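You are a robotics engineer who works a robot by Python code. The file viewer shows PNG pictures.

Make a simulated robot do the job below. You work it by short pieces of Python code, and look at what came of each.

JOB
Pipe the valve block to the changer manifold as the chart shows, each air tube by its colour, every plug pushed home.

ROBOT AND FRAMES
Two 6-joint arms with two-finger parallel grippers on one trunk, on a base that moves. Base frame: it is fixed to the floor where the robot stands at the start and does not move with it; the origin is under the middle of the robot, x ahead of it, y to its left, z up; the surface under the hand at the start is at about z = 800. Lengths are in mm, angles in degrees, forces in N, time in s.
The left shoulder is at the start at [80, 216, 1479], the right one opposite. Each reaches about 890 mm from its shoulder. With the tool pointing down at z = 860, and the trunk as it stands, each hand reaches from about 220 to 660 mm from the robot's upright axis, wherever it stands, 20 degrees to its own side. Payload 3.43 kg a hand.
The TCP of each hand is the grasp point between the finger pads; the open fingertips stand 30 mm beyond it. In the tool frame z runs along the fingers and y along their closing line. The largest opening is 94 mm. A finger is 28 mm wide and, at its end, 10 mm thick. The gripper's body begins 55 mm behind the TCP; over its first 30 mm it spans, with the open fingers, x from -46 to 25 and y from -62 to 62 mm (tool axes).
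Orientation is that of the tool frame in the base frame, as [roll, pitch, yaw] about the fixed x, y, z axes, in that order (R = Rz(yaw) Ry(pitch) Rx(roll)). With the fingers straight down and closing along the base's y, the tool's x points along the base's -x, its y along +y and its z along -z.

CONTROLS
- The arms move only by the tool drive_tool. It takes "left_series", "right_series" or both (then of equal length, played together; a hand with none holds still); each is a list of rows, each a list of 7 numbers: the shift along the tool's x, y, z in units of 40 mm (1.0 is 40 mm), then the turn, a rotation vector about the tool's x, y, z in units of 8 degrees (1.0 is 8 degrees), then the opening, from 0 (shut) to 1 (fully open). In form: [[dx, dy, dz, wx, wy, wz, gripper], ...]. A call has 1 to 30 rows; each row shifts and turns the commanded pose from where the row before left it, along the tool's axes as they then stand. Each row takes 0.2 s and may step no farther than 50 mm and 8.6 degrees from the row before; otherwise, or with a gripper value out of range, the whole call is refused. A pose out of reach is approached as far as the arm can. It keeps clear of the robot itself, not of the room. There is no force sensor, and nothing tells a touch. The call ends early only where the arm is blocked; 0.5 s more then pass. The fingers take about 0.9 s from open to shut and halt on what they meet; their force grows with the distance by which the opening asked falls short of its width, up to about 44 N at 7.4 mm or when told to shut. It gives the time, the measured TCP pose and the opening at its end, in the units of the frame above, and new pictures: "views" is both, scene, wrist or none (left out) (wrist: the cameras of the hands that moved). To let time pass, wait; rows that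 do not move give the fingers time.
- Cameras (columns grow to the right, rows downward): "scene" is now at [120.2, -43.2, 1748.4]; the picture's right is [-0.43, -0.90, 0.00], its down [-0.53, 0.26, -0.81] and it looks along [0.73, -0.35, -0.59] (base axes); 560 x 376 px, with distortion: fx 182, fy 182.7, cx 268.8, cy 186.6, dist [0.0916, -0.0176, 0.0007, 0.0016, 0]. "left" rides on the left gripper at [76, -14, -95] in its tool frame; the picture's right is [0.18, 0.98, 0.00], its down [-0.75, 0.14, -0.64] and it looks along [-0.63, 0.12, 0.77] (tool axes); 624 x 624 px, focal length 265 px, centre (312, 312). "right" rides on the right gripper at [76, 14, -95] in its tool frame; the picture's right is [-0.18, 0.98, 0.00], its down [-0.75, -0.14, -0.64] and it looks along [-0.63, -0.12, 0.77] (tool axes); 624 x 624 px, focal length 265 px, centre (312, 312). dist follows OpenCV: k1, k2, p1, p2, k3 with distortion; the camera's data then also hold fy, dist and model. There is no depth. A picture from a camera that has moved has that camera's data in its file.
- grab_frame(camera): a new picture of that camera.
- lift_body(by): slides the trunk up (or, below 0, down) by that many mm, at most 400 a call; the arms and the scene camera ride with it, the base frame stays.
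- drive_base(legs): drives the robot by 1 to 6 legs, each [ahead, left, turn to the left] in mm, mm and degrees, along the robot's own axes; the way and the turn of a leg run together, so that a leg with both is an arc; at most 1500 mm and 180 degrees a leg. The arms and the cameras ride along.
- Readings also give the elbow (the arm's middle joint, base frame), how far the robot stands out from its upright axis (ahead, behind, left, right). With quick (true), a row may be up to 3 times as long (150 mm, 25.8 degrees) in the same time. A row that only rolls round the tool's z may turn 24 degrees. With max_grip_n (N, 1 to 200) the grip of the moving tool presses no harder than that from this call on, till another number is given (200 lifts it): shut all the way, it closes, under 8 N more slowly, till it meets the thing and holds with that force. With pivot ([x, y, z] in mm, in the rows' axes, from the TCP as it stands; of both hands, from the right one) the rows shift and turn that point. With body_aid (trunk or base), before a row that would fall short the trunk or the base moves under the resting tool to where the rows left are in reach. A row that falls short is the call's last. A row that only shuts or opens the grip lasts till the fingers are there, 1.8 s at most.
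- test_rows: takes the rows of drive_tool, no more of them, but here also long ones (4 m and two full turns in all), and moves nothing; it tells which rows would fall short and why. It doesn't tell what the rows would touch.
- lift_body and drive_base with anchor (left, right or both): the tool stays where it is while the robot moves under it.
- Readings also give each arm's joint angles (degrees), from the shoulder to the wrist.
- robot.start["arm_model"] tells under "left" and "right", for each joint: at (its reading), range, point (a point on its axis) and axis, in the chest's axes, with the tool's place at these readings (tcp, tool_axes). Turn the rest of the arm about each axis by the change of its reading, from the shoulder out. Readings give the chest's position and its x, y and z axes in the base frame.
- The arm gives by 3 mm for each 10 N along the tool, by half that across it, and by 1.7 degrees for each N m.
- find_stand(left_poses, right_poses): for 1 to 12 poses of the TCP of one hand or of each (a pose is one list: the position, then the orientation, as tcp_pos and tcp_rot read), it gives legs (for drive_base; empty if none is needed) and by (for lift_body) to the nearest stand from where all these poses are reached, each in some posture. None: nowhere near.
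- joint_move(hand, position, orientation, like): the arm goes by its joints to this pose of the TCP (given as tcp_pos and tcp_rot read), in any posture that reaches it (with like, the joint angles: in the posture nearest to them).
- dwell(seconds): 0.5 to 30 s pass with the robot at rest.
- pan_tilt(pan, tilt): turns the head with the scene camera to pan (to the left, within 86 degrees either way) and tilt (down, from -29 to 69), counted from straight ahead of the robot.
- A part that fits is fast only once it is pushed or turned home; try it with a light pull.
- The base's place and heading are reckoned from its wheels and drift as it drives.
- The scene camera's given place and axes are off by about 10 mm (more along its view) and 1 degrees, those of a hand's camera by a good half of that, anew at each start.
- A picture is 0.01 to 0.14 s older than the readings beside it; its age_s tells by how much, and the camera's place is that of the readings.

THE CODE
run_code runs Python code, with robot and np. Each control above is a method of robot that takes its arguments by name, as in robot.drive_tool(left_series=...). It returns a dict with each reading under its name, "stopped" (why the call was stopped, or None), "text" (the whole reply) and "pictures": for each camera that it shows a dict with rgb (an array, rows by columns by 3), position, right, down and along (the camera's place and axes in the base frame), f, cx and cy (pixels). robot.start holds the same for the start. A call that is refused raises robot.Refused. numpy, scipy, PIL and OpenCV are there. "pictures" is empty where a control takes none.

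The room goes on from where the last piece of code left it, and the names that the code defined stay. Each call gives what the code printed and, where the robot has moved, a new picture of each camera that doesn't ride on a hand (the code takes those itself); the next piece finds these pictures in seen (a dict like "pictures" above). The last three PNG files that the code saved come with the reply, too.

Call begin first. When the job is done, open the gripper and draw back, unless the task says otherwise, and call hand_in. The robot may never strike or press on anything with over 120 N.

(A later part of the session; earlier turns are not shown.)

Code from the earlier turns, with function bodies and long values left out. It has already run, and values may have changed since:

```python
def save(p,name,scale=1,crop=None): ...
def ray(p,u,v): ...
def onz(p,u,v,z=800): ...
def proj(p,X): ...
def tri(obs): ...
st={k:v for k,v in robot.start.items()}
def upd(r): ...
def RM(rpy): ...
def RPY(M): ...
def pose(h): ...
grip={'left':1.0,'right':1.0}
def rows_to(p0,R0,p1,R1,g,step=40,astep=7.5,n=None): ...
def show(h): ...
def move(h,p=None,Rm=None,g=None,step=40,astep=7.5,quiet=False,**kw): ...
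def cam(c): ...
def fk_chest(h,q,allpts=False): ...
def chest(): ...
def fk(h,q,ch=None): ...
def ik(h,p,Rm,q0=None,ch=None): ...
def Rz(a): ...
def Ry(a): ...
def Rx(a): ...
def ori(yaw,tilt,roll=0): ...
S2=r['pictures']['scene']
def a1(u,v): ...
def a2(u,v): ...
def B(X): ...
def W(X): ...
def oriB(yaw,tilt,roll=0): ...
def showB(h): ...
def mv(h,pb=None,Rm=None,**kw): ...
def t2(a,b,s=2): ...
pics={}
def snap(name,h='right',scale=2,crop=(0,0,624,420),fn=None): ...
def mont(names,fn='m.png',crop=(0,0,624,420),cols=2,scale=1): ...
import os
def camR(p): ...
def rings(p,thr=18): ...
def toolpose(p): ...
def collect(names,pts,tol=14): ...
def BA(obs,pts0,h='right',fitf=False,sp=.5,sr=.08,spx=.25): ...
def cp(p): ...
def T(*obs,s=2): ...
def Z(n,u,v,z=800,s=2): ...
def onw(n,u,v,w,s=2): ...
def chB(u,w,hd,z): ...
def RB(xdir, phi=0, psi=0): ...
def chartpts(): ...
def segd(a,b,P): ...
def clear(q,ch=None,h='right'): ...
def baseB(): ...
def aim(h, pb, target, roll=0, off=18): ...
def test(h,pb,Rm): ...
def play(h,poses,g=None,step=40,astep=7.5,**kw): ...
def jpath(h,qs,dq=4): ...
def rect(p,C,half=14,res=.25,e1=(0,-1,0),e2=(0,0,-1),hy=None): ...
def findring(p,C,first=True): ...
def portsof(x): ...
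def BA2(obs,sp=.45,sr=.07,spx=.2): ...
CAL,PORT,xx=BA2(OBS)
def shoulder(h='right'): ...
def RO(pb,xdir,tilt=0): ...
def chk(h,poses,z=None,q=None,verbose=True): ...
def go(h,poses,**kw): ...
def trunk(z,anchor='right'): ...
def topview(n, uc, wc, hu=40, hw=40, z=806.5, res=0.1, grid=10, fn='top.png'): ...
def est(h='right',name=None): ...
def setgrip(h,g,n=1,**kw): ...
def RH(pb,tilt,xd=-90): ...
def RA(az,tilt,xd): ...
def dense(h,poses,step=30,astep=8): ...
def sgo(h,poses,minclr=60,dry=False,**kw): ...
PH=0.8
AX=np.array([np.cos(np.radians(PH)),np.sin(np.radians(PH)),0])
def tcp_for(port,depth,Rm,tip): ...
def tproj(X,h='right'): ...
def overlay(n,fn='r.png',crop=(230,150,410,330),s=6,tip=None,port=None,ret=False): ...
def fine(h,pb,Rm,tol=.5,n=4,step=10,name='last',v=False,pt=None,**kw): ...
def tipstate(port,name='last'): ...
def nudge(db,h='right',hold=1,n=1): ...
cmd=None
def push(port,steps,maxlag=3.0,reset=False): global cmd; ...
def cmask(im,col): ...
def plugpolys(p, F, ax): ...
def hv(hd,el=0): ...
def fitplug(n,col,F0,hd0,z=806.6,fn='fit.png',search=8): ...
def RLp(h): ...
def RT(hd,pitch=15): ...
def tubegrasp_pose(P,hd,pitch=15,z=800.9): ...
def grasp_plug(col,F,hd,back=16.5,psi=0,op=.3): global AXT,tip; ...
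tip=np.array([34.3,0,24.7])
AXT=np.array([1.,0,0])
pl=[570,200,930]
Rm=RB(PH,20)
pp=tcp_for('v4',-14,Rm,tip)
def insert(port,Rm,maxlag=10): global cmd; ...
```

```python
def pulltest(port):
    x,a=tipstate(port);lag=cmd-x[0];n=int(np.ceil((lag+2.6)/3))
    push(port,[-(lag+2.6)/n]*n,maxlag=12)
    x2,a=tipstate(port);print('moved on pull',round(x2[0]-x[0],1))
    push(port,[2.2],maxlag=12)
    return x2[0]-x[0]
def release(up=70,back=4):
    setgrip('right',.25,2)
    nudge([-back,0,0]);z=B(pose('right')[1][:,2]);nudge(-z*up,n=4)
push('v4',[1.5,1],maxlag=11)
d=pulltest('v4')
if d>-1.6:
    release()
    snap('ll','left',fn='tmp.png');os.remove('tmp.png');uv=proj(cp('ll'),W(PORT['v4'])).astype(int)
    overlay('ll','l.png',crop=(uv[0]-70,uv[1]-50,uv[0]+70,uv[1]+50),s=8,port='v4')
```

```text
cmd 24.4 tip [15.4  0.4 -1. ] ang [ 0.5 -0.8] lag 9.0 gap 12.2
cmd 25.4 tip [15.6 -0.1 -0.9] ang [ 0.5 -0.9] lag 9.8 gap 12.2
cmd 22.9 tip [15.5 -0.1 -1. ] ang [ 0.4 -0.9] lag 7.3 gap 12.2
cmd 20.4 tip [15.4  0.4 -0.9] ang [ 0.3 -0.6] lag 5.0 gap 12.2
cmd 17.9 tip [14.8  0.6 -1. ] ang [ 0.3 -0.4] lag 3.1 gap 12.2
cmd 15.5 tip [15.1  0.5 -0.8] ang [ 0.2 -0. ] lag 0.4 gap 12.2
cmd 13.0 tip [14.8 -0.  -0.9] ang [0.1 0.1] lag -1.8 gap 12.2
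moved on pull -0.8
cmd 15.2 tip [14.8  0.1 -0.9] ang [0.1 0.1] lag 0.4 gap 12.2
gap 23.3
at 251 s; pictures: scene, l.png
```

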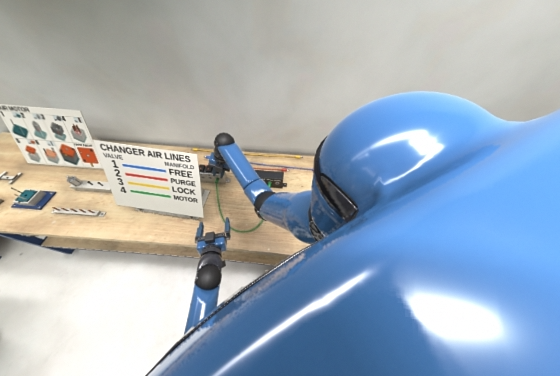

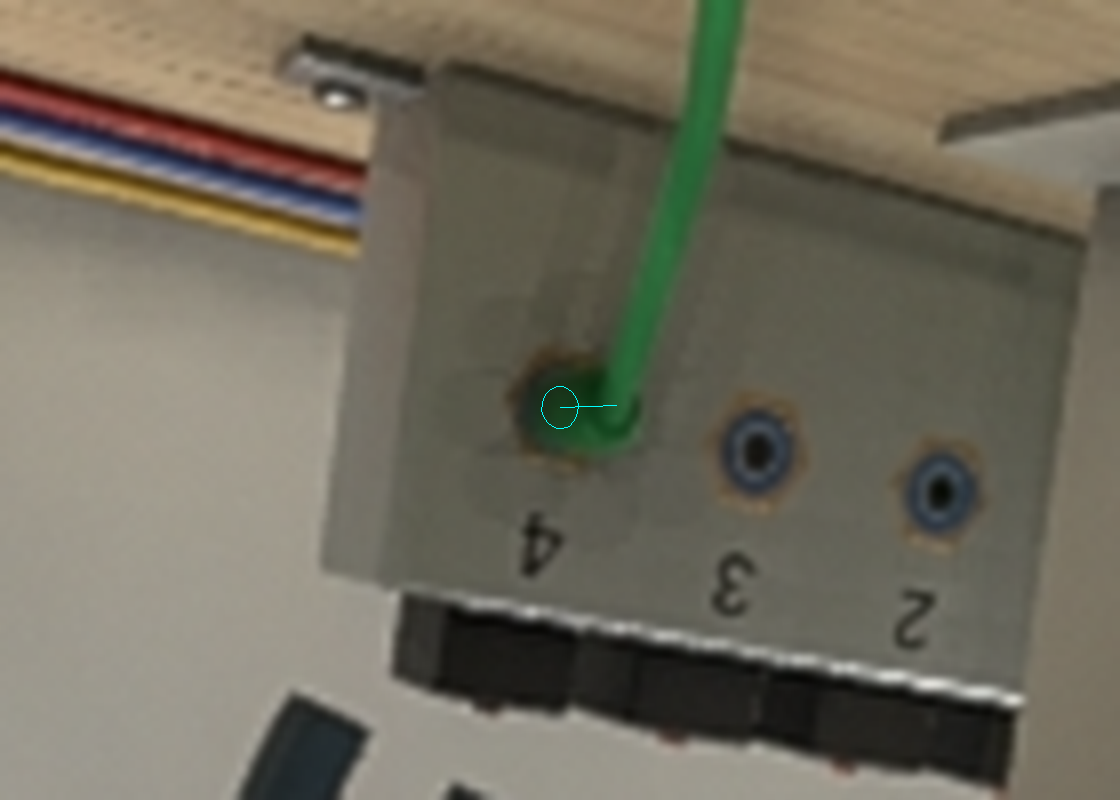

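```python
sgo('left',[([540,230,1040],aim('left',[540,230,1040],[800,150,850]))])
pp=jpath('left',[[15,3,0,115,0,-90,0]],dq=5);print(np.array([B(p) for p,_ in pp])[::3]);play('left',pp)
grip['right']=.6
pr=[1010,-150,960]
sgo('right',[([830,200,980],RB(-20,15)),([900,0,990],RO([900,0,990],-70,15)),(pr,RO(pr,-90,12))])
snap('rr');topview('rr',1040,-100,130,220,res=.4,grid=20)
```

```text
plan: err 0.0 chart clr 185 elbow z 1035 end q [-23.9   1.8   0.  121.7  28.4 -86.3 -33.5]
left B [ 540.1  229.8 1040.3] x [-0.677, 0.162, -0.718] z [0.698, -0.169, -0.696] gap 93.7 q [-23.9, 1.7, 0.0, 122.1, 28.4, -86.5, -33.4] t 252.8
[[ 523.7  277.7 1029.2]
 [ 444.9  406.4 1001.1]
 [ 325.9  501.   979. ]]
left B [279.4 523.3 971.8] x [-0.35, -0.812, -0.468] z [0.182, 0.431, -0.884] gap 93.7 q [15.2, 2.9, 0.0, 114.8, 0.0, -89.8, -0.2] t 256.5
plan: err 0.0 chart clr 104 elbow z 1062 end q [ 50.9  29.9   0.   77.3   0.  -95.1 -89.2]
right B [1009.4 -146.8  962.3] x [-0.005, -1.0, -0.002] z [0.208, 0.001, -0.978] gap 56.5 q [50.6, 29.7, 0.0, 77.7, -0.2, -95.4, -88.6] t 260.1
at 260 s; pictures: scene, rr.png, top.png
```

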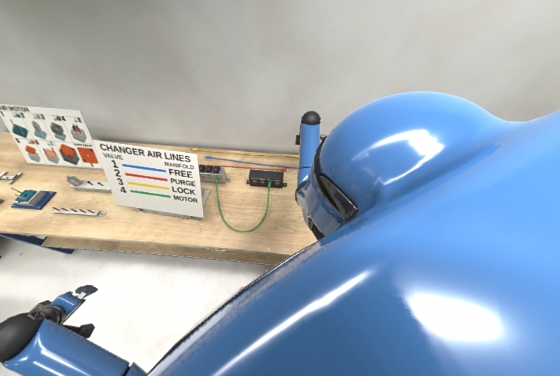

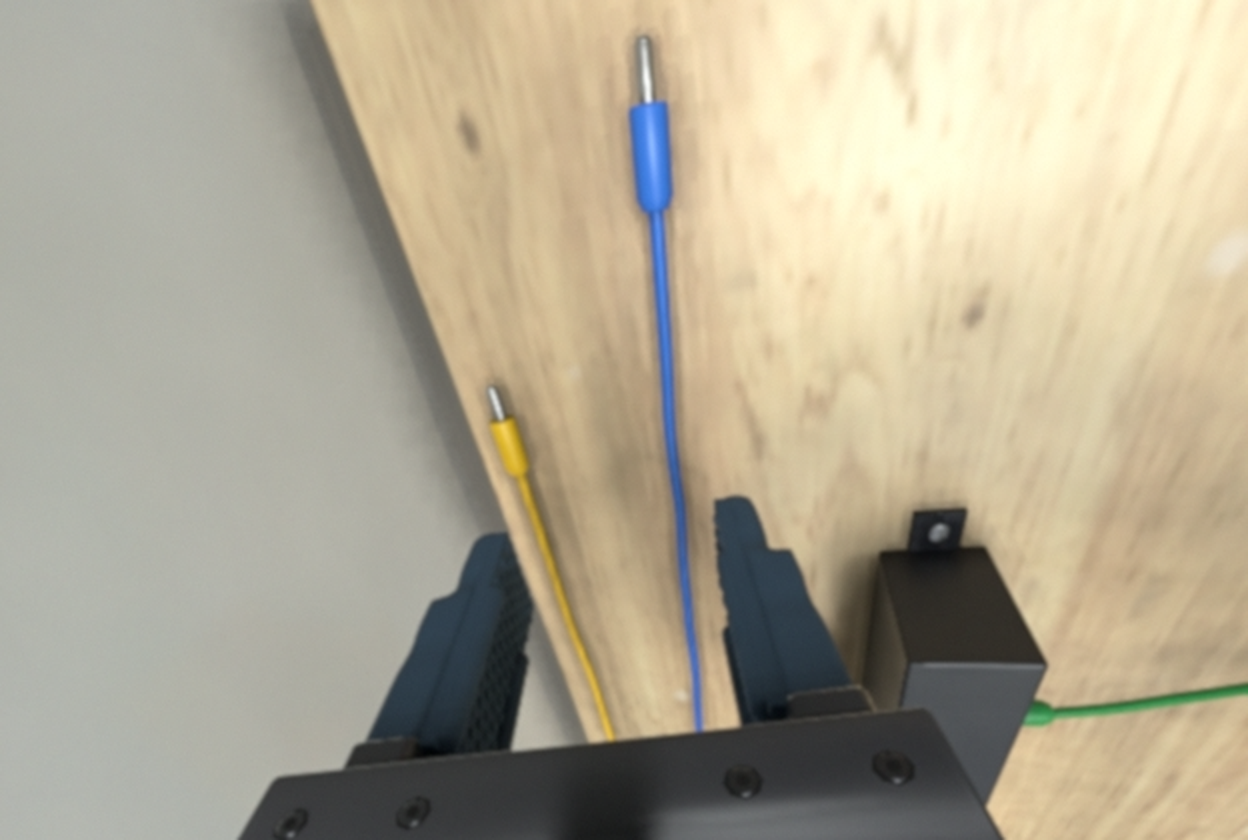

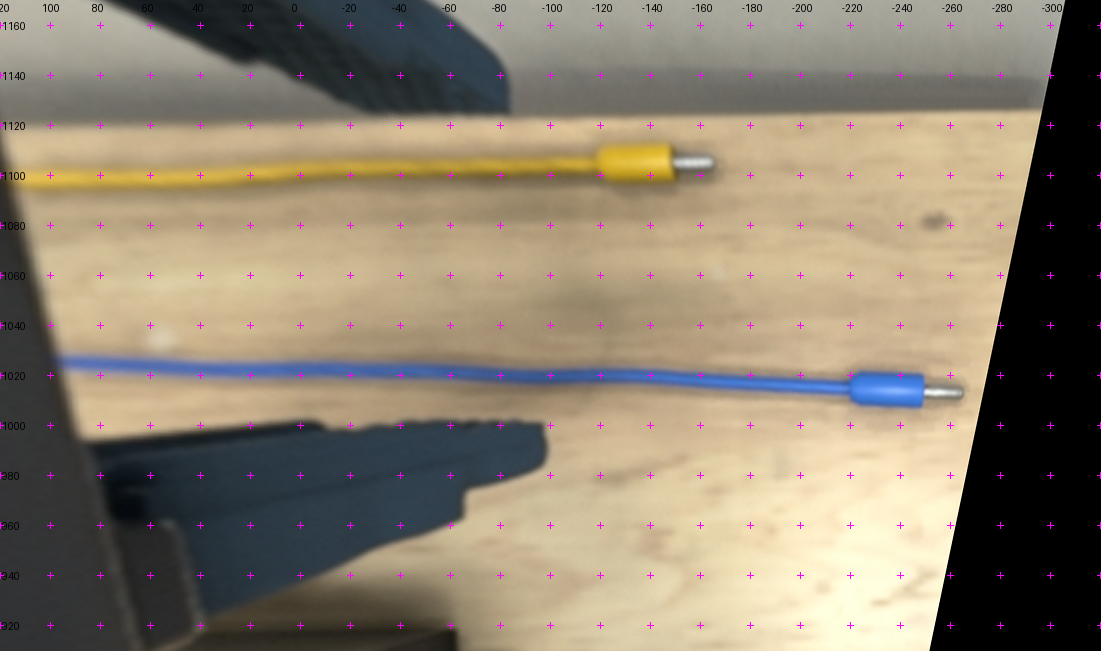

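```python
save(pics['d0'],'r.png',3,(0,150,420,300))
for u,v in [(0,395),(140,368),(300,338),(540,294)]: print(Z('d0',u,v,0,1.5))
for u,v in [(1000,542),(1300,540),(800,546)]: print('scene top of skirting?',B(onz(S2,u/2.5,(v+15)/2.5,0)))
```

```text
[ 1163.1 -2129.9     0. ]
[ 1153.4 -1578.7     0. ]
[ 1146.3 -1012.9     0. ]
[1140.1 -264.7    0. ]
scene top of skirting? [ 1192.6 -1470.8     0. ]
scene top of skirting? [ 1216.4 -2580.8     0. ]
scene top of skirting? [1166.7 -664.9    0. ]
at 260 s; pictures: r.png
```

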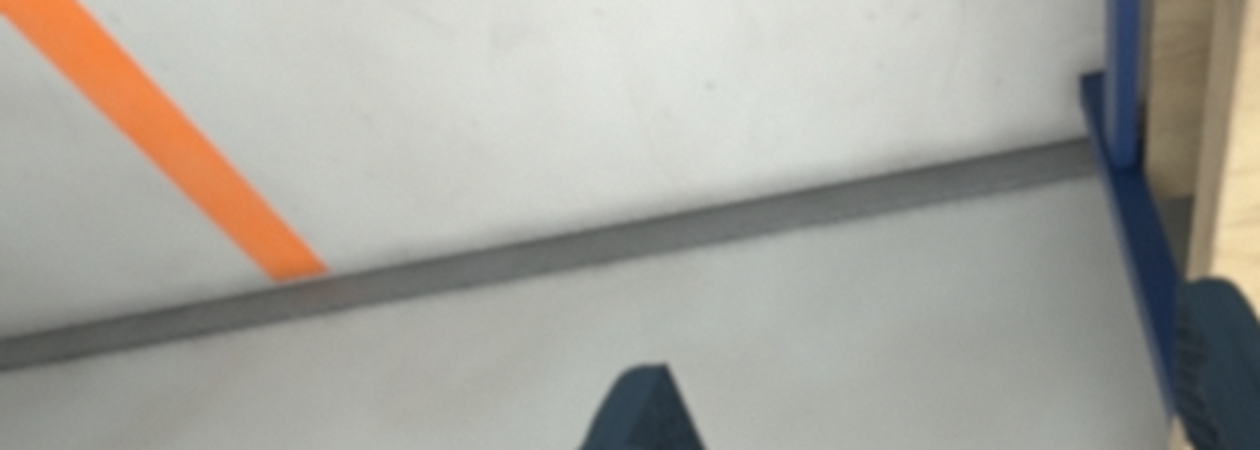

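```python
c,Rc,f=CAL['right']
for nm,(u,v) in dict(railL=(150,682),railR=(766,645),railL0=(205,585),railR0=(700,532),blueL=(165,697),blueR=(745,650),blueL2=(28,925),blueR2=(895,915)).items():
    d=Rc@np.array([(u/1.5-312)/f,(v/1.5-312)/f,1]);print(nm,[c+d*(x-c[0])/d[0] for x in (20,25)])
pr=[1020,-420,960]
sgo('right',[(pr,RO(pr,-200,15))]);snap('w1',scale=2,crop=None)
```

```text
railL [array([ 20. , -51.9, -72.9]), array([ 25. , -46.6, -75.3])]
railR [array([ 20. ,  50.1, -74.5]), array([ 25. ,  47.5, -76.7])]
railL0 [array([ 20. , -52.3, -52.9]), array([ 25. , -46.9, -56.8])]
railR0 [array([ 20. ,  50. , -52.7]), array([ 25. ,  47.4, -56.6])]
blueL [array([ 20. , -47.2, -75.7]), array([ 25. , -42.2, -77.8])]
blueR [array([ 20.,  47., -75.]), array([ 25. ,  44.6, -77.1])]
blueL2 [array([  20. ,  -49.2, -101.5]), array([  25. ,  -44.1, -101.6])]
blueR2 [array([  20. ,   47.8, -101. ]), array([  25. ,   45.3, -101.1])]
plan: err 0.0 chart clr 443 elbow z 1101 end q [ 76.   40.5   0.   58.2   0.  -83.7  -4.3]
right B [1019.9 -421.8  958.3] x [-0.909, 0.326, -0.259] z [0.236, -0.109, -0.966] gap 56.5 q [76.3, 40.5, 0.0, 58.0, -0.1, -83.4, -4.6] t 263.7
at 264 s; pictures: scene, w1.png
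```

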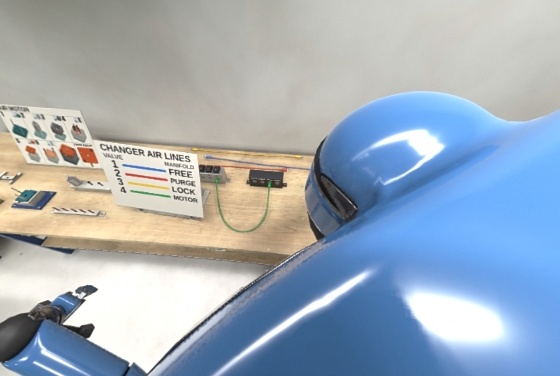

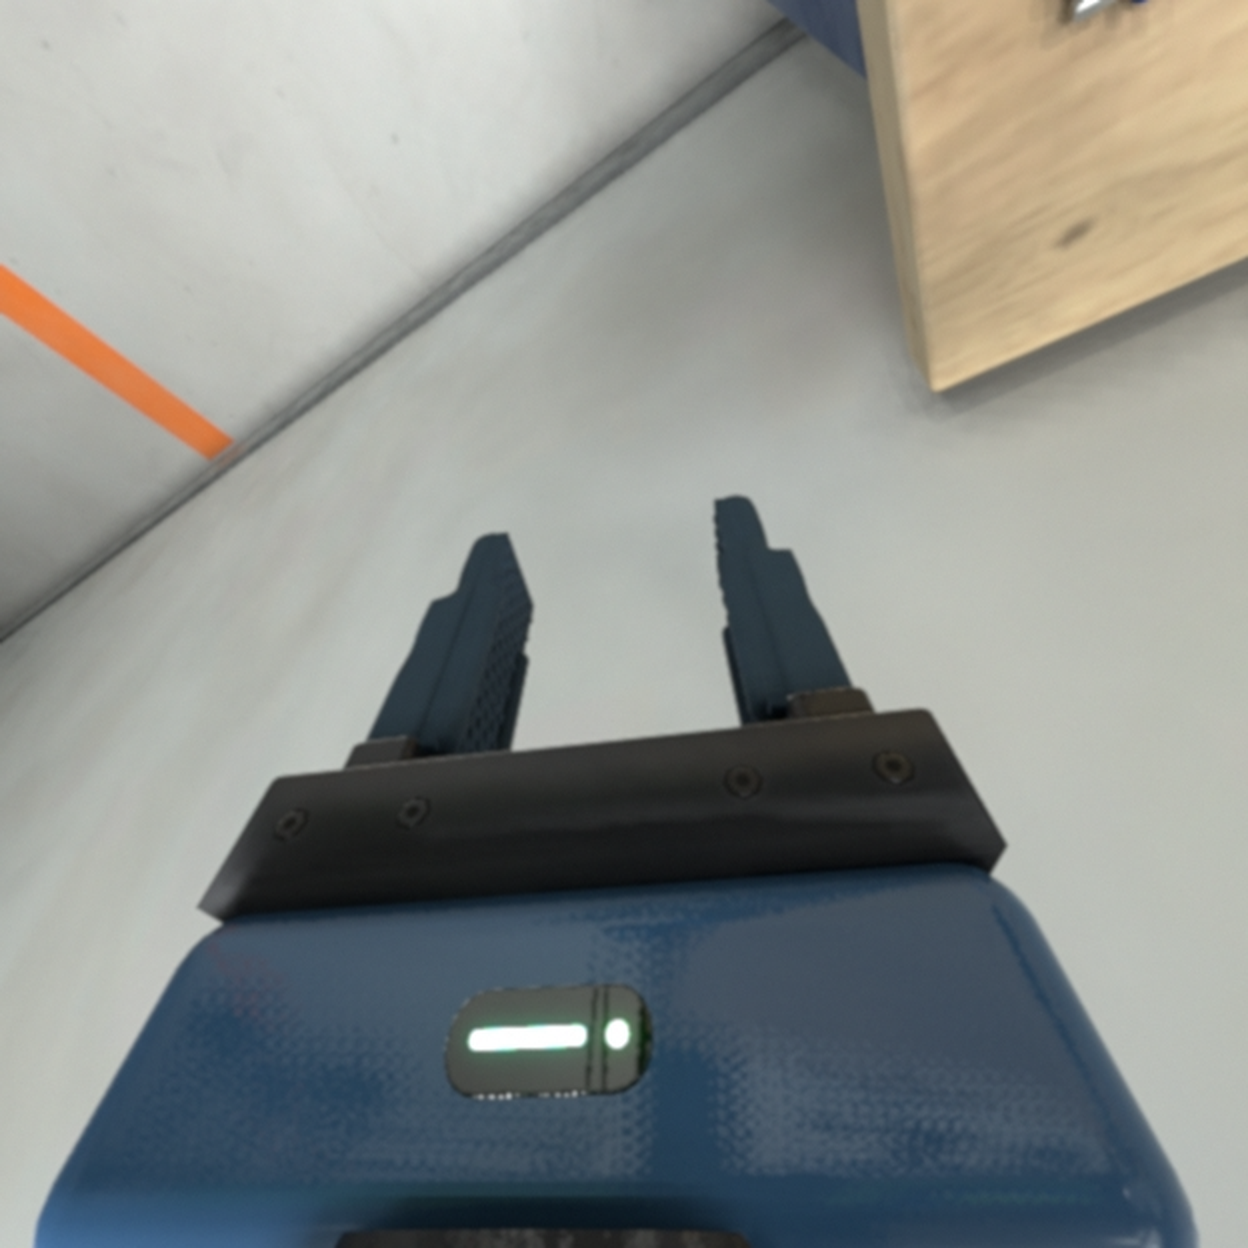

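```python
def lineplane(n,pts,s):
    ds=[B(ray(cp(n),u/s,v/s)[1]) for u,v in pts];o=B(cp(n)['position']);nrm=np.cross(ds[0],ds[1]);return nrm/np.linalg.norm(nrm),o
print('base line',[Z('w1',u,v,0) for u,v in [(782,16),(500,238),(235,442)]])
n1,o1=lineplane('w1',[(803,37),(222,472)],2)
n2,o2=lineplane('d0',[(0,150*3+372),(1095,150*3+176)],3)
for w in (-150,-500,-1500):
    print(w,np.linalg.solve(np.array([n1,n2,[0,1,0]]),[n1@o1,n2@o2,w]))
print('table corner',Z('w1',936,390,800),Z('w1',1247,258,800))
```

```text
base line [array([1134., -229.,    0.]), array([1143.7, -706.1,    0. ]), array([ 1152.7, -1476.2,     0. ])]
-150 [1144.6 -150.    87.7]
-500 [1150.1 -500.    84.9]
-1500 [ 1165.8 -1500.     76.9]
table corner [1127.3 -305.3  800. ] [1127.6 -192.7  800. ]
at 264 s; pictures: none, as the robot has not moved
```

```python
Ry14=RB(-90,14);print(B(Ry14[:,2]))
pr=[1060,-140,900]
sgo('right',[([1030,-280,950],RO([1030,-280,950],-130,15)),(pr,Ry14)])
trunk(1270)
grip['right']=.25
sgo('right',[([1090,-135,875],Ry14)],step=15)
est('right','rr');F,hd=fitplug('rr','yellow',[1105,-148],-90)
```

```text
[ 0.2 -0.  -1. ]
plan: err 0.0 chart clr 427 elbow z 1116 end q [ 49.9  38.1   0.   52.   -0.5 -76.1 -88.1]
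right B [1060.5 -138.7  901.9] x [0.002, -1.0, -0.002] z [0.244, 0.002, -0.97] gap 56.5 q [49.9, 37.9, 0.0, 52.5, -0.3, -76.2, -88.3] t 267.4
chest [169.9, -168.4, 1270.6]
right B [1061.2 -138.7  903. ] x [0.002, -1.0, -0.003] z [0.245, 0.004, -0.969] gap 56.5 q [49.9, 40.0, 0.0, 71.9, -0.3, -97.8, -88.3] t 269.9
left B [279.4 522.2 843.5] x [-0.353, -0.811, -0.466] z [0.183, 0.429, -0.885] gap 93.7 q [15.1, 2.9, 0.0, 114.8, -0.1, -89.7, -0.3] t 269.9
plan: err 0.0 chart clr 431 elbow z 1027 end q [ 49.6  44.8   0.   58.   -0.5 -88.8 -87.9]
right B [1088.7 -135.2  873.1] x [0.002, -1.0, 0.003] z [0.239, -0.003, -0.971] gap 23.2 q [49.4, 44.6, 0.0, 58.0, -0.7, -88.8, -87.8] t 271.0
plug yellow front [1105.8 -150.2] heading -88.1
at 271 s; pictures: scene, fit.png
```

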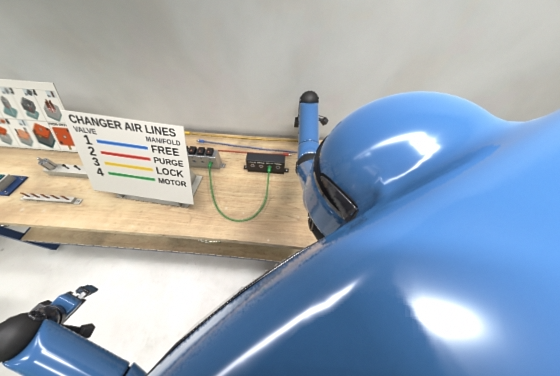

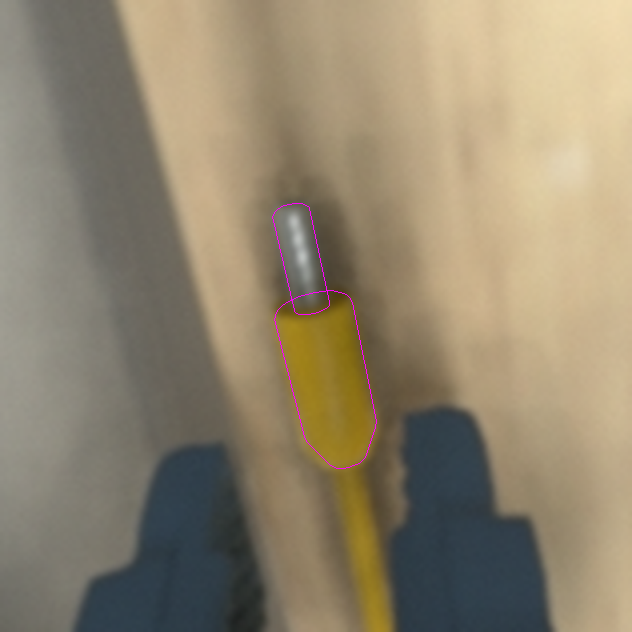

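```python
Ry14=RB(hd,14);Pc=F-13*hv(hd);pg=Pc-28*B(Ry14[:,2])
grip['right']=.23
fine('right',pg-14*B(Ry14[:,2]),Ry14,n=2,tol=1,name='g0')
fine('right',pg,Ry14,n=2,tol=.8,step=5,name='g1')
setgrip('right',0,2,max_grip_n=25);est('right','g2')
if st['right_finger_gap']>9:
    go('right',[(pg+[-8,0,8],Ry14),(pg+[-45,-10,8],Ry14)],step=8)
est('right','g3');mont(['g1','g2','g3'],crop=(232,170,412,350),scale=2.8,cols=3)
```

```text
fine [1095.  -137.9  847.4] err [ 0.1  0.3 -0.1] 0.45 gap 21.3
fine [1098.7 -139.7  835.1] err [-0.2  2.3 -1.3] 0.52 gap 21.3
gap 12.5
right B [1055.1 -147.4  841.2] x [0.037, -0.999, -0.003] z [0.242, 0.012, -0.97] gap 12.5 q [50.8, 36.5, 0.0, 66.9, 0.5, -89.5, -91.1] t 277.9
at 278 s; pictures: scene, m.png
```

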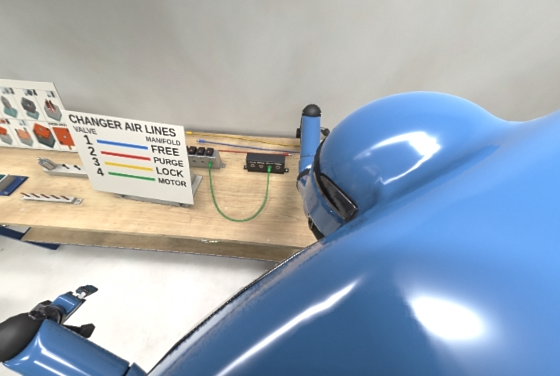

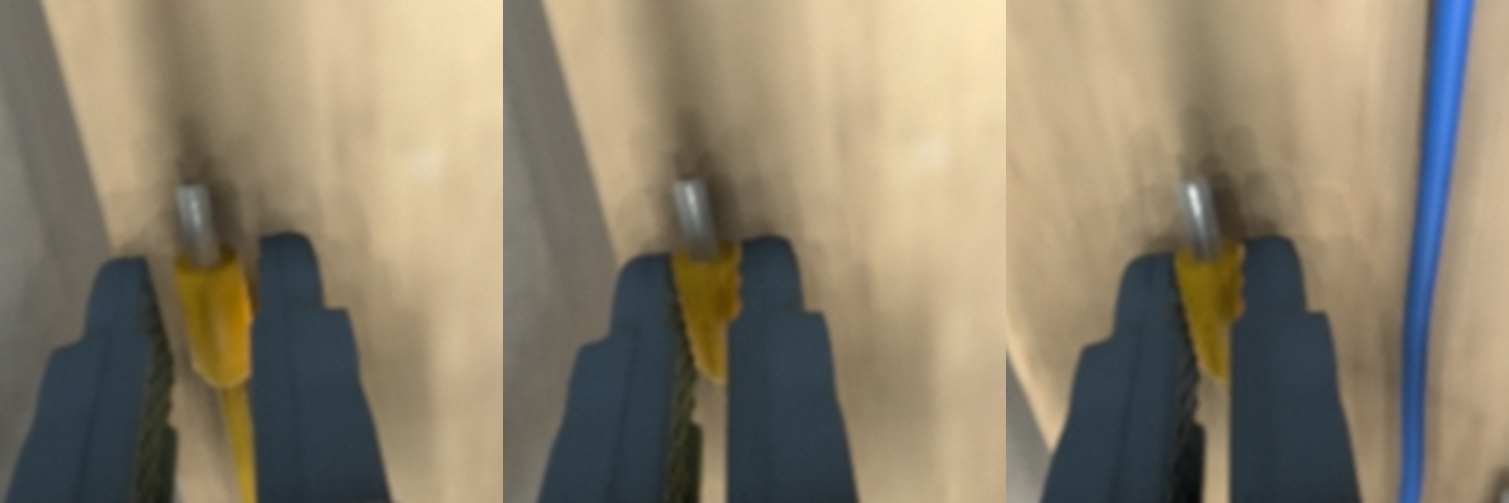

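```python
sgo('right',[([1062,-150,841],RB(-89)),([1062,-150,836.5],RB(-89))],step=5,astep=4)
setgrip('right',.3,2,max_grip_n=200)
nudge([0,0,25],n=2);est('right','rr');F,hd=fitplug('rr','yellow',[1062,-161],-89)
def grasp_plug(col,F,hd,back=16.5,psi=0,op=.3):
    global tip,AXT
    Rg=RB(hd)@Ry(-psi);c=F-(back-14)*hv(hd);c[2]=801.6;pg=c-B(Rg@np.array([14,0,30.]))
    grip['right']=op
    fine('right',pg+[0,0,10],Rg,n=2,tol=1,name='g0')
    fine('right',pg,Rg,n=1,tol=.7,step=6,name='g1');t1,R1=toolpose(pics['g1'])
    F2,hd2=fitplug('g1',col,F,hd,search=0)
    setgrip('right',0,2,max_grip_n=200);upd(robot.dwell(seconds=.5));t,Rt=est('right','g2')
    tip=R1.T@(W(F2+16*hv(hd2))-t1);AXT=R1.T@W(hv(hd2));tip2=Rt.T@(W(F2+16*hv(hd2))-t);print('tip in tool',tip,tip2,np.round(AXT,3).tolist())
    AXT[1]=0;AXT/=np.linalg.norm(AXT);tip[1]=0;tip[2]=(tip[2]+tip2[2])/2
grasp_plug('yellow',F,hd);overlay('g2',tip=tip,s=5)
```

```text
plan: err 0.0 chart clr 441 elbow z 1031 end q [ 50.9  50.5   0.   41.2   0.  -91.7 -90.2]
right B [1059.4 -148.5  836. ] x [0.014, -1.0, 0.0] z [0.002, 0.0, -1.0] gap 12.5 q [50.9, 49.6, 0.0, 43.1, 0.0, -92.6, -90.0] t 279.3
gap 28.5
plug yellow front [1059.7 -161.5] heading -92.0
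fine [1060.  -145.7  842.1] err [ 0.3  0.7 -0.5] 0.11 gap 28.5
fine [1060.9 -145.1  832.4] err [-0.6  0.1 -0.8] 0.02 gap 28.5
plug yellow front [1058.6 -161.6] heading -91.9
gap 12.6
tip in tool [32.6  1.7 25.8] [32.6  1.8 25.4] [1.0, -0.001, 0.0]
at 286 s; pictures: scene, fit.png, r.png
```

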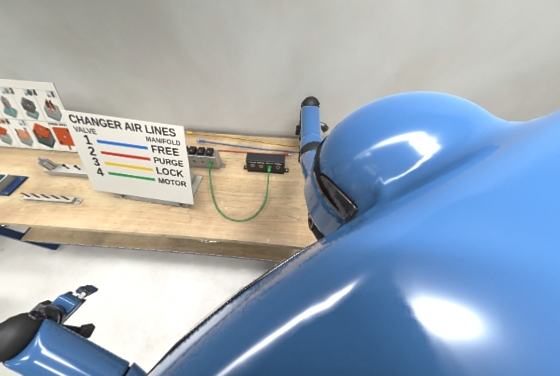

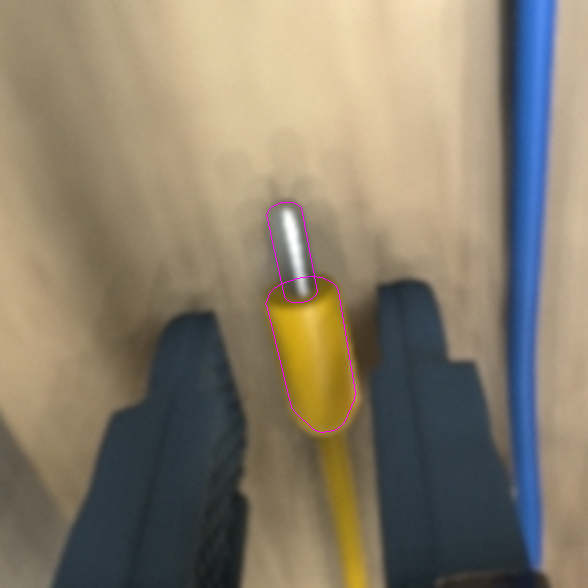

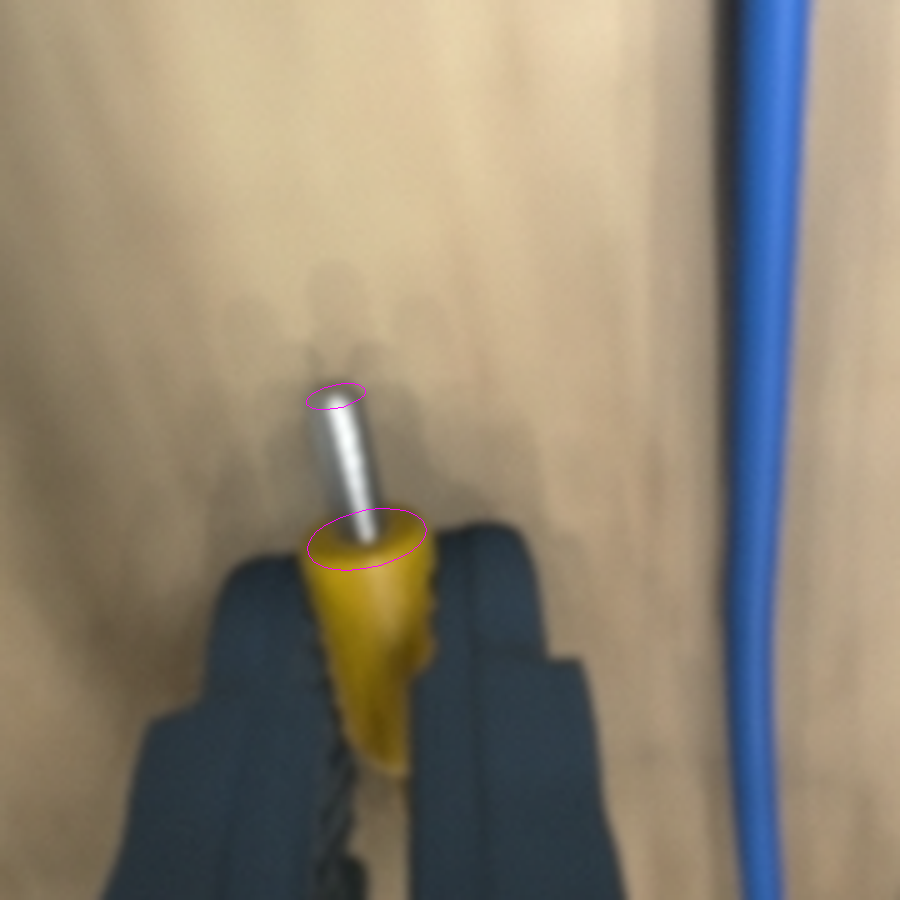

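```python
p1=[1050,-140,900];p2=[1045,-100,1020]
sgo('right',[(p1,RO(p1,-90,8)),(p2,RO(p2,-90,35))],step=25)
trunk(1490,None)
pl=[520,240,1120];q,e=ik('left',W(pl),aim('left',pl,[900,100,950],off=10));print(q,e)
play('left',jpath('left',[q],dq=5))
path=[(p,RH(p,t)) for p,t in [([1040,-40,1380],60),([1020,20,1510],85)]]
sgo('right',path,step=25);upd(robot.dwell(seconds=2));snap('ll','left')
```

```text
plan: err 0.0 chart clr 403 elbow z 993 end q [ 46.1  34.5   0.   99.8   0.  -99.3 -84.4]
right B [1044.9  -99.6 1019.5] x [0.016, -0.998, -0.058] z [0.573, 0.056, -0.818] gap 12.6 q [46.3, 34.4, 0.0, 99.8, 0.1, -99.1, -84.6] t 287.9
chest [169.5, -168.9, 1488.4]
right B [1045.9 -101.4 1237.9] x [0.016, -0.998, -0.056] z [0.57, 0.055, -0.82] gap 12.6 q [46.4, 34.7, 0.0, 99.7, 0.1, -99.3, -84.6] t 291.1
left B [ 278.6  522.7 1062.9] x [-0.353, -0.811, -0.466] z [0.183, 0.429, -0.885] gap 93.7 q [15.2, 2.9, 0.0, 114.9, -0.1, -89.9, -0.4] t 291.1
[-13.5  -6.7   0.  117.6  53.5 -70.7 -55.2] 2.92217973569472e-13
left B [ 522.5  238.6 1120.7] x [-0.384, 0.12, -0.916] z [0.873, -0.275, -0.402] gap 93.7 q [-14.0, -6.6, 0.0, 117.5, 53.2, -69.9, -54.8] t 296.1
plan: err 0.0 chart clr 397 elbow z 1212 end q [ 34.6  40.9   0.  120.5   0.  -76.4 -72.9]
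right B [1019.2   20.5 1511.1] x [0.255, -0.921, -0.294] z [0.952, 0.293, -0.092] gap 12.6 q [34.6, 41.1, 0.0, 120.6, 0.0, -76.8, -72.8] t 299.8
at 303 s; pictures: scene, ll.png
```

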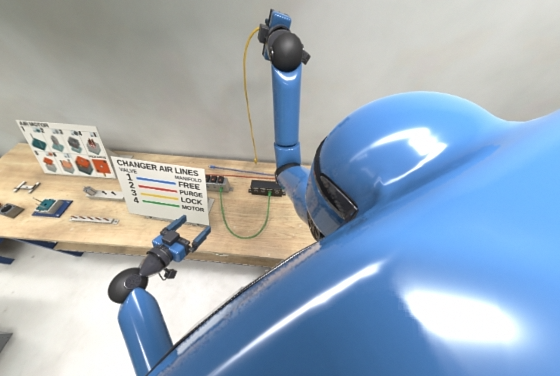

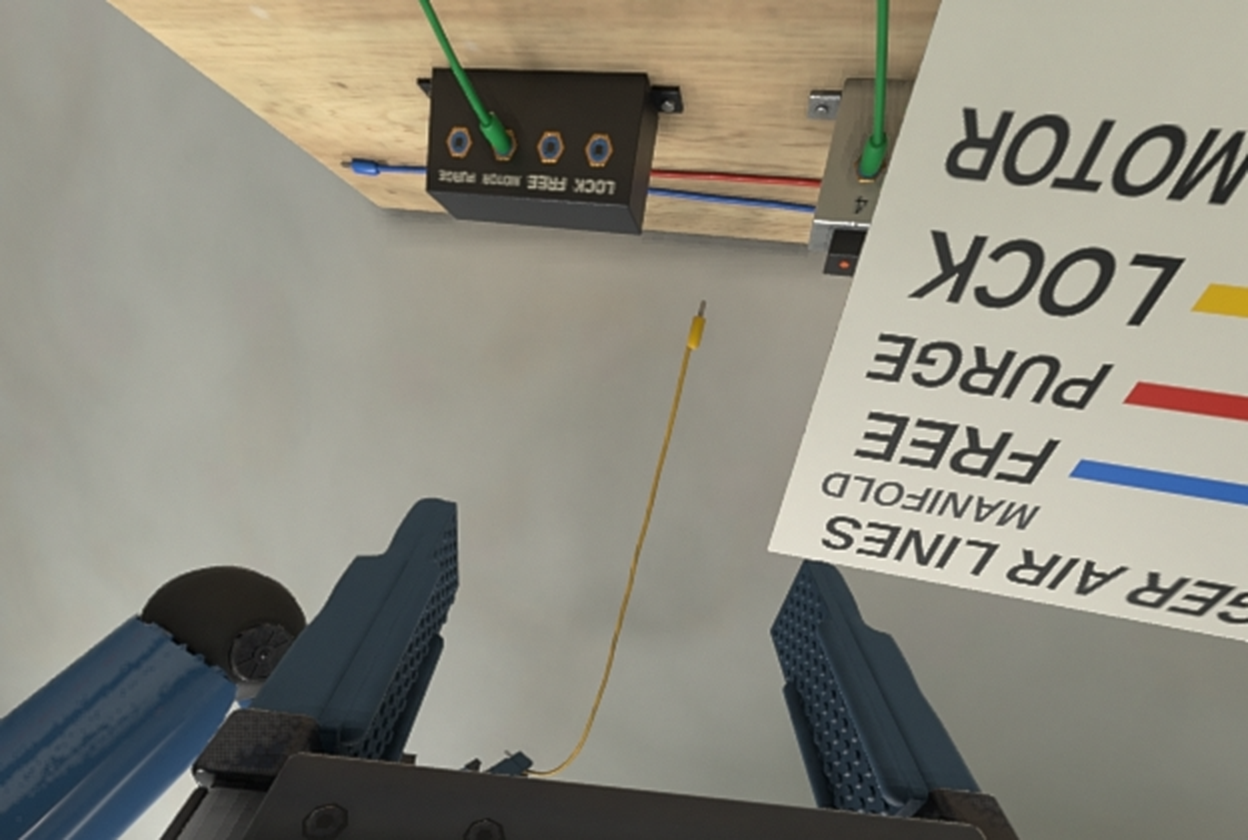

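```python
sgo('right',[([940,30,1510],RA(40,85,-65)),([880,15,1490],RA(52,85,-45))],step=12,astep=3)
grip['left']=1
pl=[600,200,1040];sgo('left',[(pl,oriB(-25,75))]);upd(robot.dwell(seconds=2));snap('h0','left',fn='tmp.png')
pl=[640,110,1040];sgo('left',[(pl,oriB(-5,75))]);upd(robot.dwell(seconds=1));snap('h1','left',fn='tmp.png');os.remove('tmp.png')
mont(['h0','h1'],scale=1.2)
```

```text
plan: err 0.0 chart clr 410 elbow z 1201 end q [ 49.5  32.    0.  138.3  49.5 -88.7 -90.4]
right B [ 880.8   12.7 1488.5] x [0.779, -0.615, -0.122] z [0.61, 0.788, -0.083] gap 12.6 q [50.0, 31.7, 0.0, 138.1, 50.3, -88.1, -90.9] t 306.3
plan: err 0.0 chart clr 183 elbow z 1124 end q [-23.    1.4   0.   89.2  71.2 -55.4 -78.6]
left B [ 598.1  202.5 1038.8] x [-0.236, 0.115, -0.965] z [0.875, -0.407, -0.262] gap 93.7 q [-22.6, 1.3, 0.0, 89.2, 71.2, -55.7, -79.0] t 307.8
plan: err 0.0 chart clr 185 elbow z 1124 end q [-48.6  -2.2   0.   93.2  26.4 -17.9 -27.4]
left B [ 639.2  111.  1043. ] x [-0.259, 0.025, -0.965] z [0.962, -0.087, -0.261] gap 93.7 q [-48.4, -2.5, 0.0, 93.9, 26.7, -18.4, -27.8] t 311.3
at 312 s; pictures: scene, m.png
```

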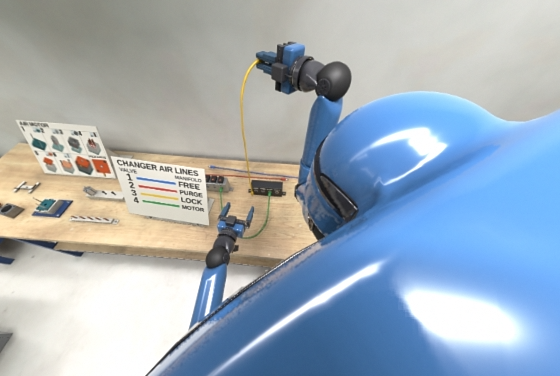

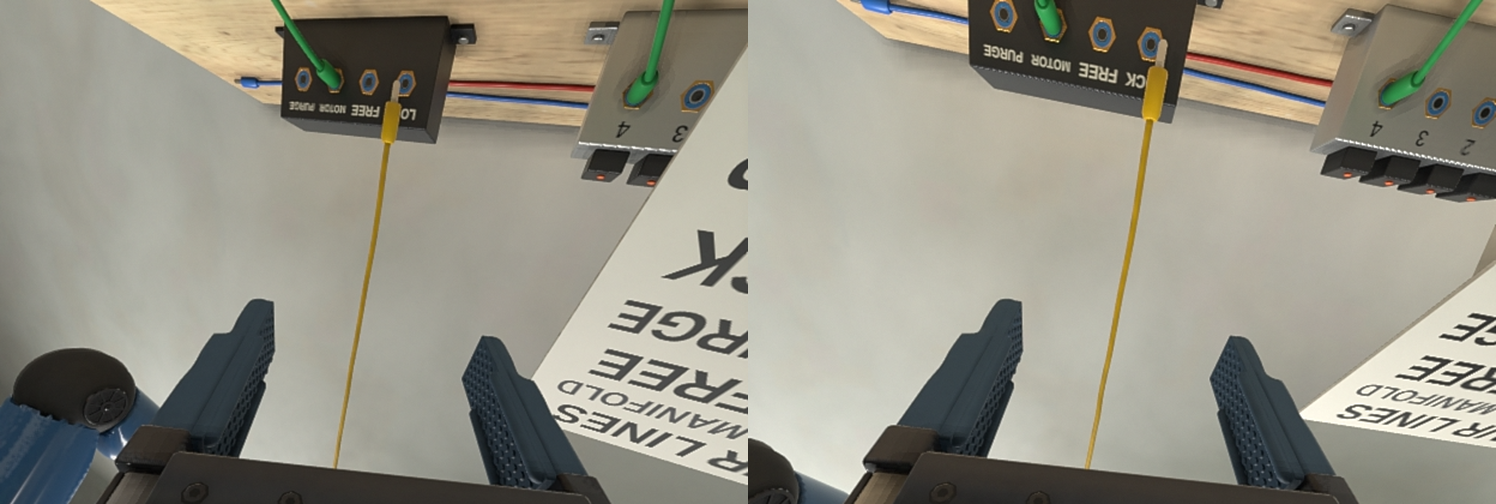

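```python
print('tip',T(('h0',396,82),('h1',1163-748,41),s=1.2));print('rear',T(('h0',388,143),('h1',1151-748,122),s=1.2))
def tubepts(n,col,rows):
    m=cmask(np.asarray(pics[n]['rgb']),col);out=[]
    for v in rows:
        r=m[v,250:380];r=np.where(r>.5*r.max(),r,0);out.append((250.5+(r*np.arange(130)).sum()/r.sum(),v+.5))
    return np.array(out)
def tube3d(n0,n1,col,rows0,rows1):
    a=tubepts(n0,col,rows0);b=tubepts(n1,col,rows1);out=[]
    for u,v in a:
        best=min((tri([(cp(n0),u,v),(cp(n1),*q)]) for q in b),key=lambda t:t[1][0]);out.append(np.r_[B(best[0]),best[1][0]])
    return np.array(out)
print(tube3d('h0','h1','yellow',range(130,330,25),range(105,385,1)))
```

```text
tip (array([819.5,  98.9, 866. ]), [0.51, 0.51])
rear (array([820.1, 100.1, 910.8]), [1.14, 1.14])
[[ 820.5   99.6  920.1    0.1]
 [ 822.2  100.1  944.9    0.2]
 [ 821.7  100.8  971.2    0.2]
 [ 822.1  100.7 1000.2    0.1]
 [ 821.5  100.1 1031.2    0.2]
 [ 822.6   99.3 1064.7    0.1]
 [ 822.    99.  1100.7    0.1]
 [ 822.3   97.1 1140.9    0.1]]
at 312 s; pictures: none, as the robot has not moved
```

```python
p,Rr=pose('right');sgo('right',[(B(p)+[0,0,70],Rr)],step=20)
Rl=oriB(-25,88);zl=B(Rl[:,2]);G=np.array([822,100,1096.])
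sgo('left',[(G-90*zl,Rl)],step=25);upd(robot.dwell(seconds=1));snap('h2','left',fn='tmp.png')
grip['left']=.5
sgo('left',[(G-15*zl,Rl)],step=15);upd(robot.dwell(seconds=1));snap('h3','left',fn='tmp.png');os.remove('tmp.png')
print(tube3d('h2','h3','yellow',range(60,330,40),range(5,385,1)))
print(proj(cp('h3'),W(G)));mont(['h2','h3'],scale=1.2)
```

```text
plan: err 0.0 chart clr 473 elbow z 1218 end q [ 49.8  45.    0.  135.8  50.4 -95.3 -82.4]
right B [ 881.6   14.8 1560. ] x [0.779, -0.615, -0.122] z [0.61, 0.788, -0.083] gap 12.6 q [49.8, 44.8, 0.0, 135.9, 50.4, -95.1, -82.4] t 313.5
plan: err 0.0 chart clr 142 elbow z 1127 end q [-37.4  18.8   0.   68.7  89.9 -39.3 -91.4]
left B [ 739.8  139.6 1098.1] x [-0.036, 0.014, -0.999] z [0.908, -0.418, -0.038] gap 93.7 q [-37.2, 18.5, 0.0, 68.7, 90.2, -39.2, -91.7] t 315.5
plan: err 0.0 chart clr 140 elbow z 1167 end q [ -42.5   31.8    0.    47.4  102.1  -35.1 -106.1]
left B [ 811.1  105.6 1097. ] x [-0.031, 0.011, -0.999] z [0.904, -0.426, -0.033] gap 47.0 q [-42.7, 32.3, 0.0, 46.4, 102.9, -35.2, -106.8] t 318.5
[[ 834.5   95.1  993.2    0. ]
 [ 811.5  104.2 1011.5    0. ]
 [ 814.6  103.8 1029.7    0. ]
 [ 813.9  104.3 1051.     0. ]
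 [ 815.7  103.5 1077.2    0. ]
 [ 818.7  101.5 1110.2    0.1]
 [ 808.4  104.9 1141.4    0.1]]
[315.1 305.1]
at 319 s; pictures: scene, m.png
```

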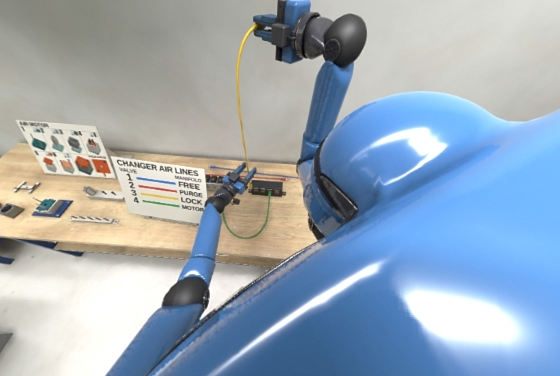

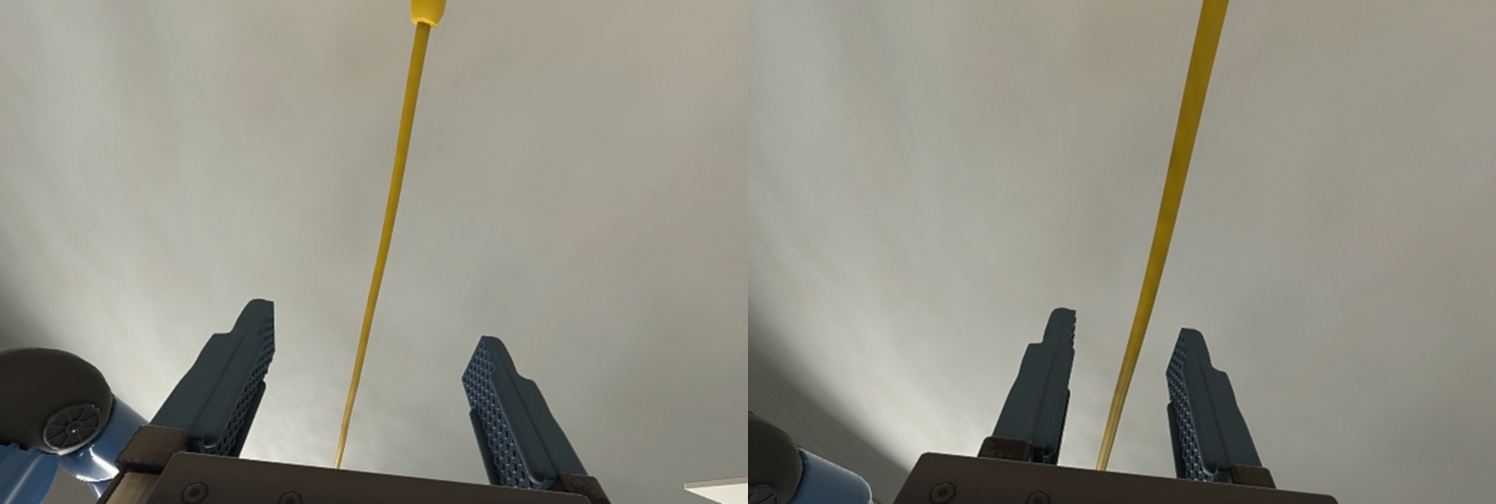

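```python
setgrip('left',0,2,max_grip_n=20)
assert 3<st['left_finger_gap']<8
sgo('right',[([885,10,1460],RA(48,85,-48))],step=20)
sgo('left',[([670,190,1120],oriB(-25,80))],step=20)
sgo('right',[([885,-10,1320],RA(30,65,-55))],step=20)
sgo('left',[([590,220,1060],oriB(-25,65))],step=20)
sgo('right',[([850,10,1150],RA(22,38,-45)),([810,60,980],RA(25,10,-25))],step=20)
save(cam('scene'),'s.png',6,(170,130,320,280));snap('ll','left',scale=1.5)
```

```text
gap 5.1
plan: err 0.0 chart clr 460 elbow z 1179 end q [ 48.7  26.3   0.  139.4  44.9 -84.8 -94.1]
right B [ 883.7    8.  1462.7] x [0.732, -0.673, -0.106] z [0.667, 0.74, -0.087] gap 12.6 q [49.0, 26.2, 0.0, 139.7, 45.1, -85.0, -93.9] t 324.4
plan: err 0.0 chart clr 138 elbow z 1138 end q [-28.3  10.2   0.   89.6  69.  -52.1 -69.1]
left B [ 667.3  189.  1120.4] x [-0.151, 0.067, -0.986] z [0.891, -0.423, -0.165] gap 5.1 q [-28.3, 9.8, 0.0, 89.8, 69.8, -52.2, -69.6] t 326.8
plan: err 0.0 chart clr 388 elbow z 1141 end q [  40.7   11.9    0.   140.9   17.1  -89.1 -103.5]
right B [ 887.9   -9.3 1316.5] x [0.534, -0.841, 0.085] z [0.785, 0.456, -0.419] gap 12.6 q [41.1, 11.4, 0.0, 140.3, 17.8, -87.9, -104.5] t 329.1
plan: err 0.0 chart clr 175 elbow z 1128 end q [-21.    2.5   0.   97.6  56.  -64.6 -64.2]
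left B [ 590.7  220.2 1061.3] x [-0.389, 0.18, -0.903] z [0.82, -0.379, -0.429] gap 5.1 q [-21.3, 2.4, 0.0, 97.8, 55.2, -64.3, -63.6] t 331.2
plan: err 0.0 chart clr 229 elbow z 1128 end q [  20.7    6.5    0.    99.    -1.1  -95.6 -124.1]
right B [809.   61.8 981.3] x [0.896, -0.431, 0.11] z [0.157, 0.075, -0.985] gap 12.6 q [20.3, 6.4, 0.0, 99.2, -1.0, -95.7, -123.6] t 336.1
at 336 s; pictures: scene, s.png, ll.png
```

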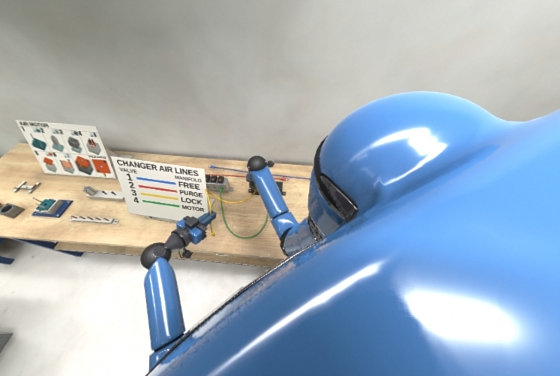

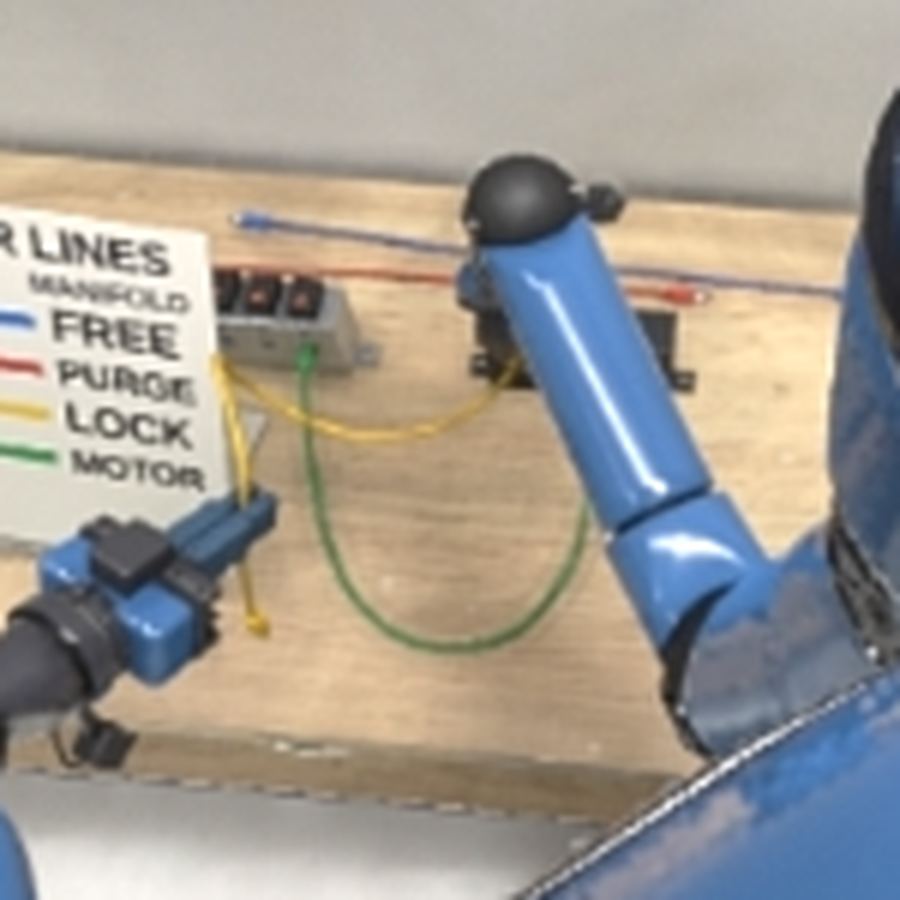

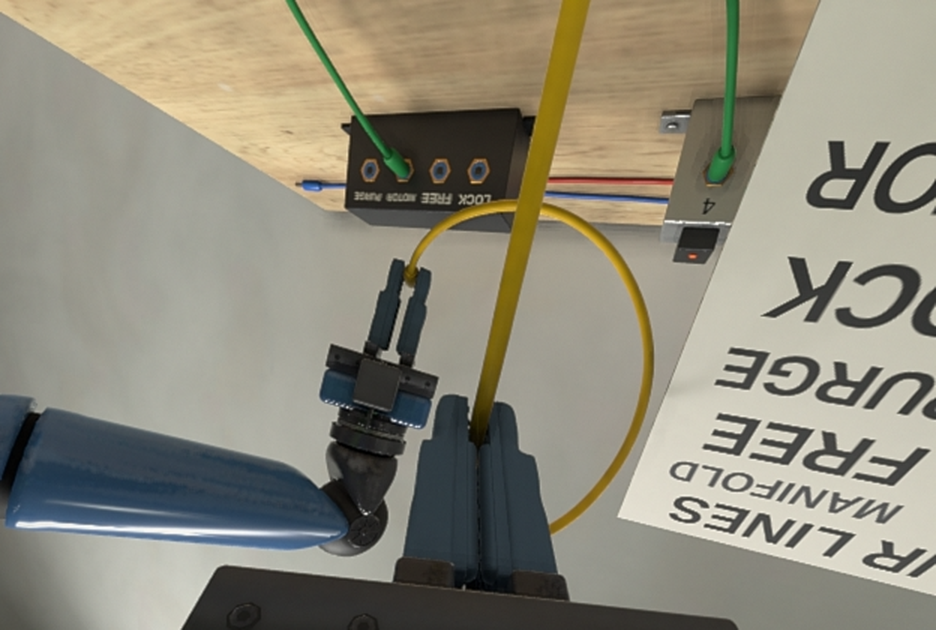

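```python
Rm=RB(PH);pp=tcp_for('lock',-16,Rm,tip);print(pp)
sgo('right',[(pp+[-8,0,30],RB(-5)),(pp,Rm)],step=15,astep=5)
est('right','last');overlay('last',tip=tip,port='lock',s=5)
```

```text
[818.1  88.3 875.8]
plan: err 0.0 chart clr 193 elbow z 1135 end q [  18.6   16.6    0.    67.3    0.   -83.9 -147.6]
right B [817.8  89.  875.9] x [1.0, 0.016, 0.0] z [0.0, -0.003, -1.0] gap 12.6 q [18.4, 16.4, 0.0, 67.5, -0.2, -83.9, -147.6] t 338.5
at 339 s; pictures: scene, r.png
```

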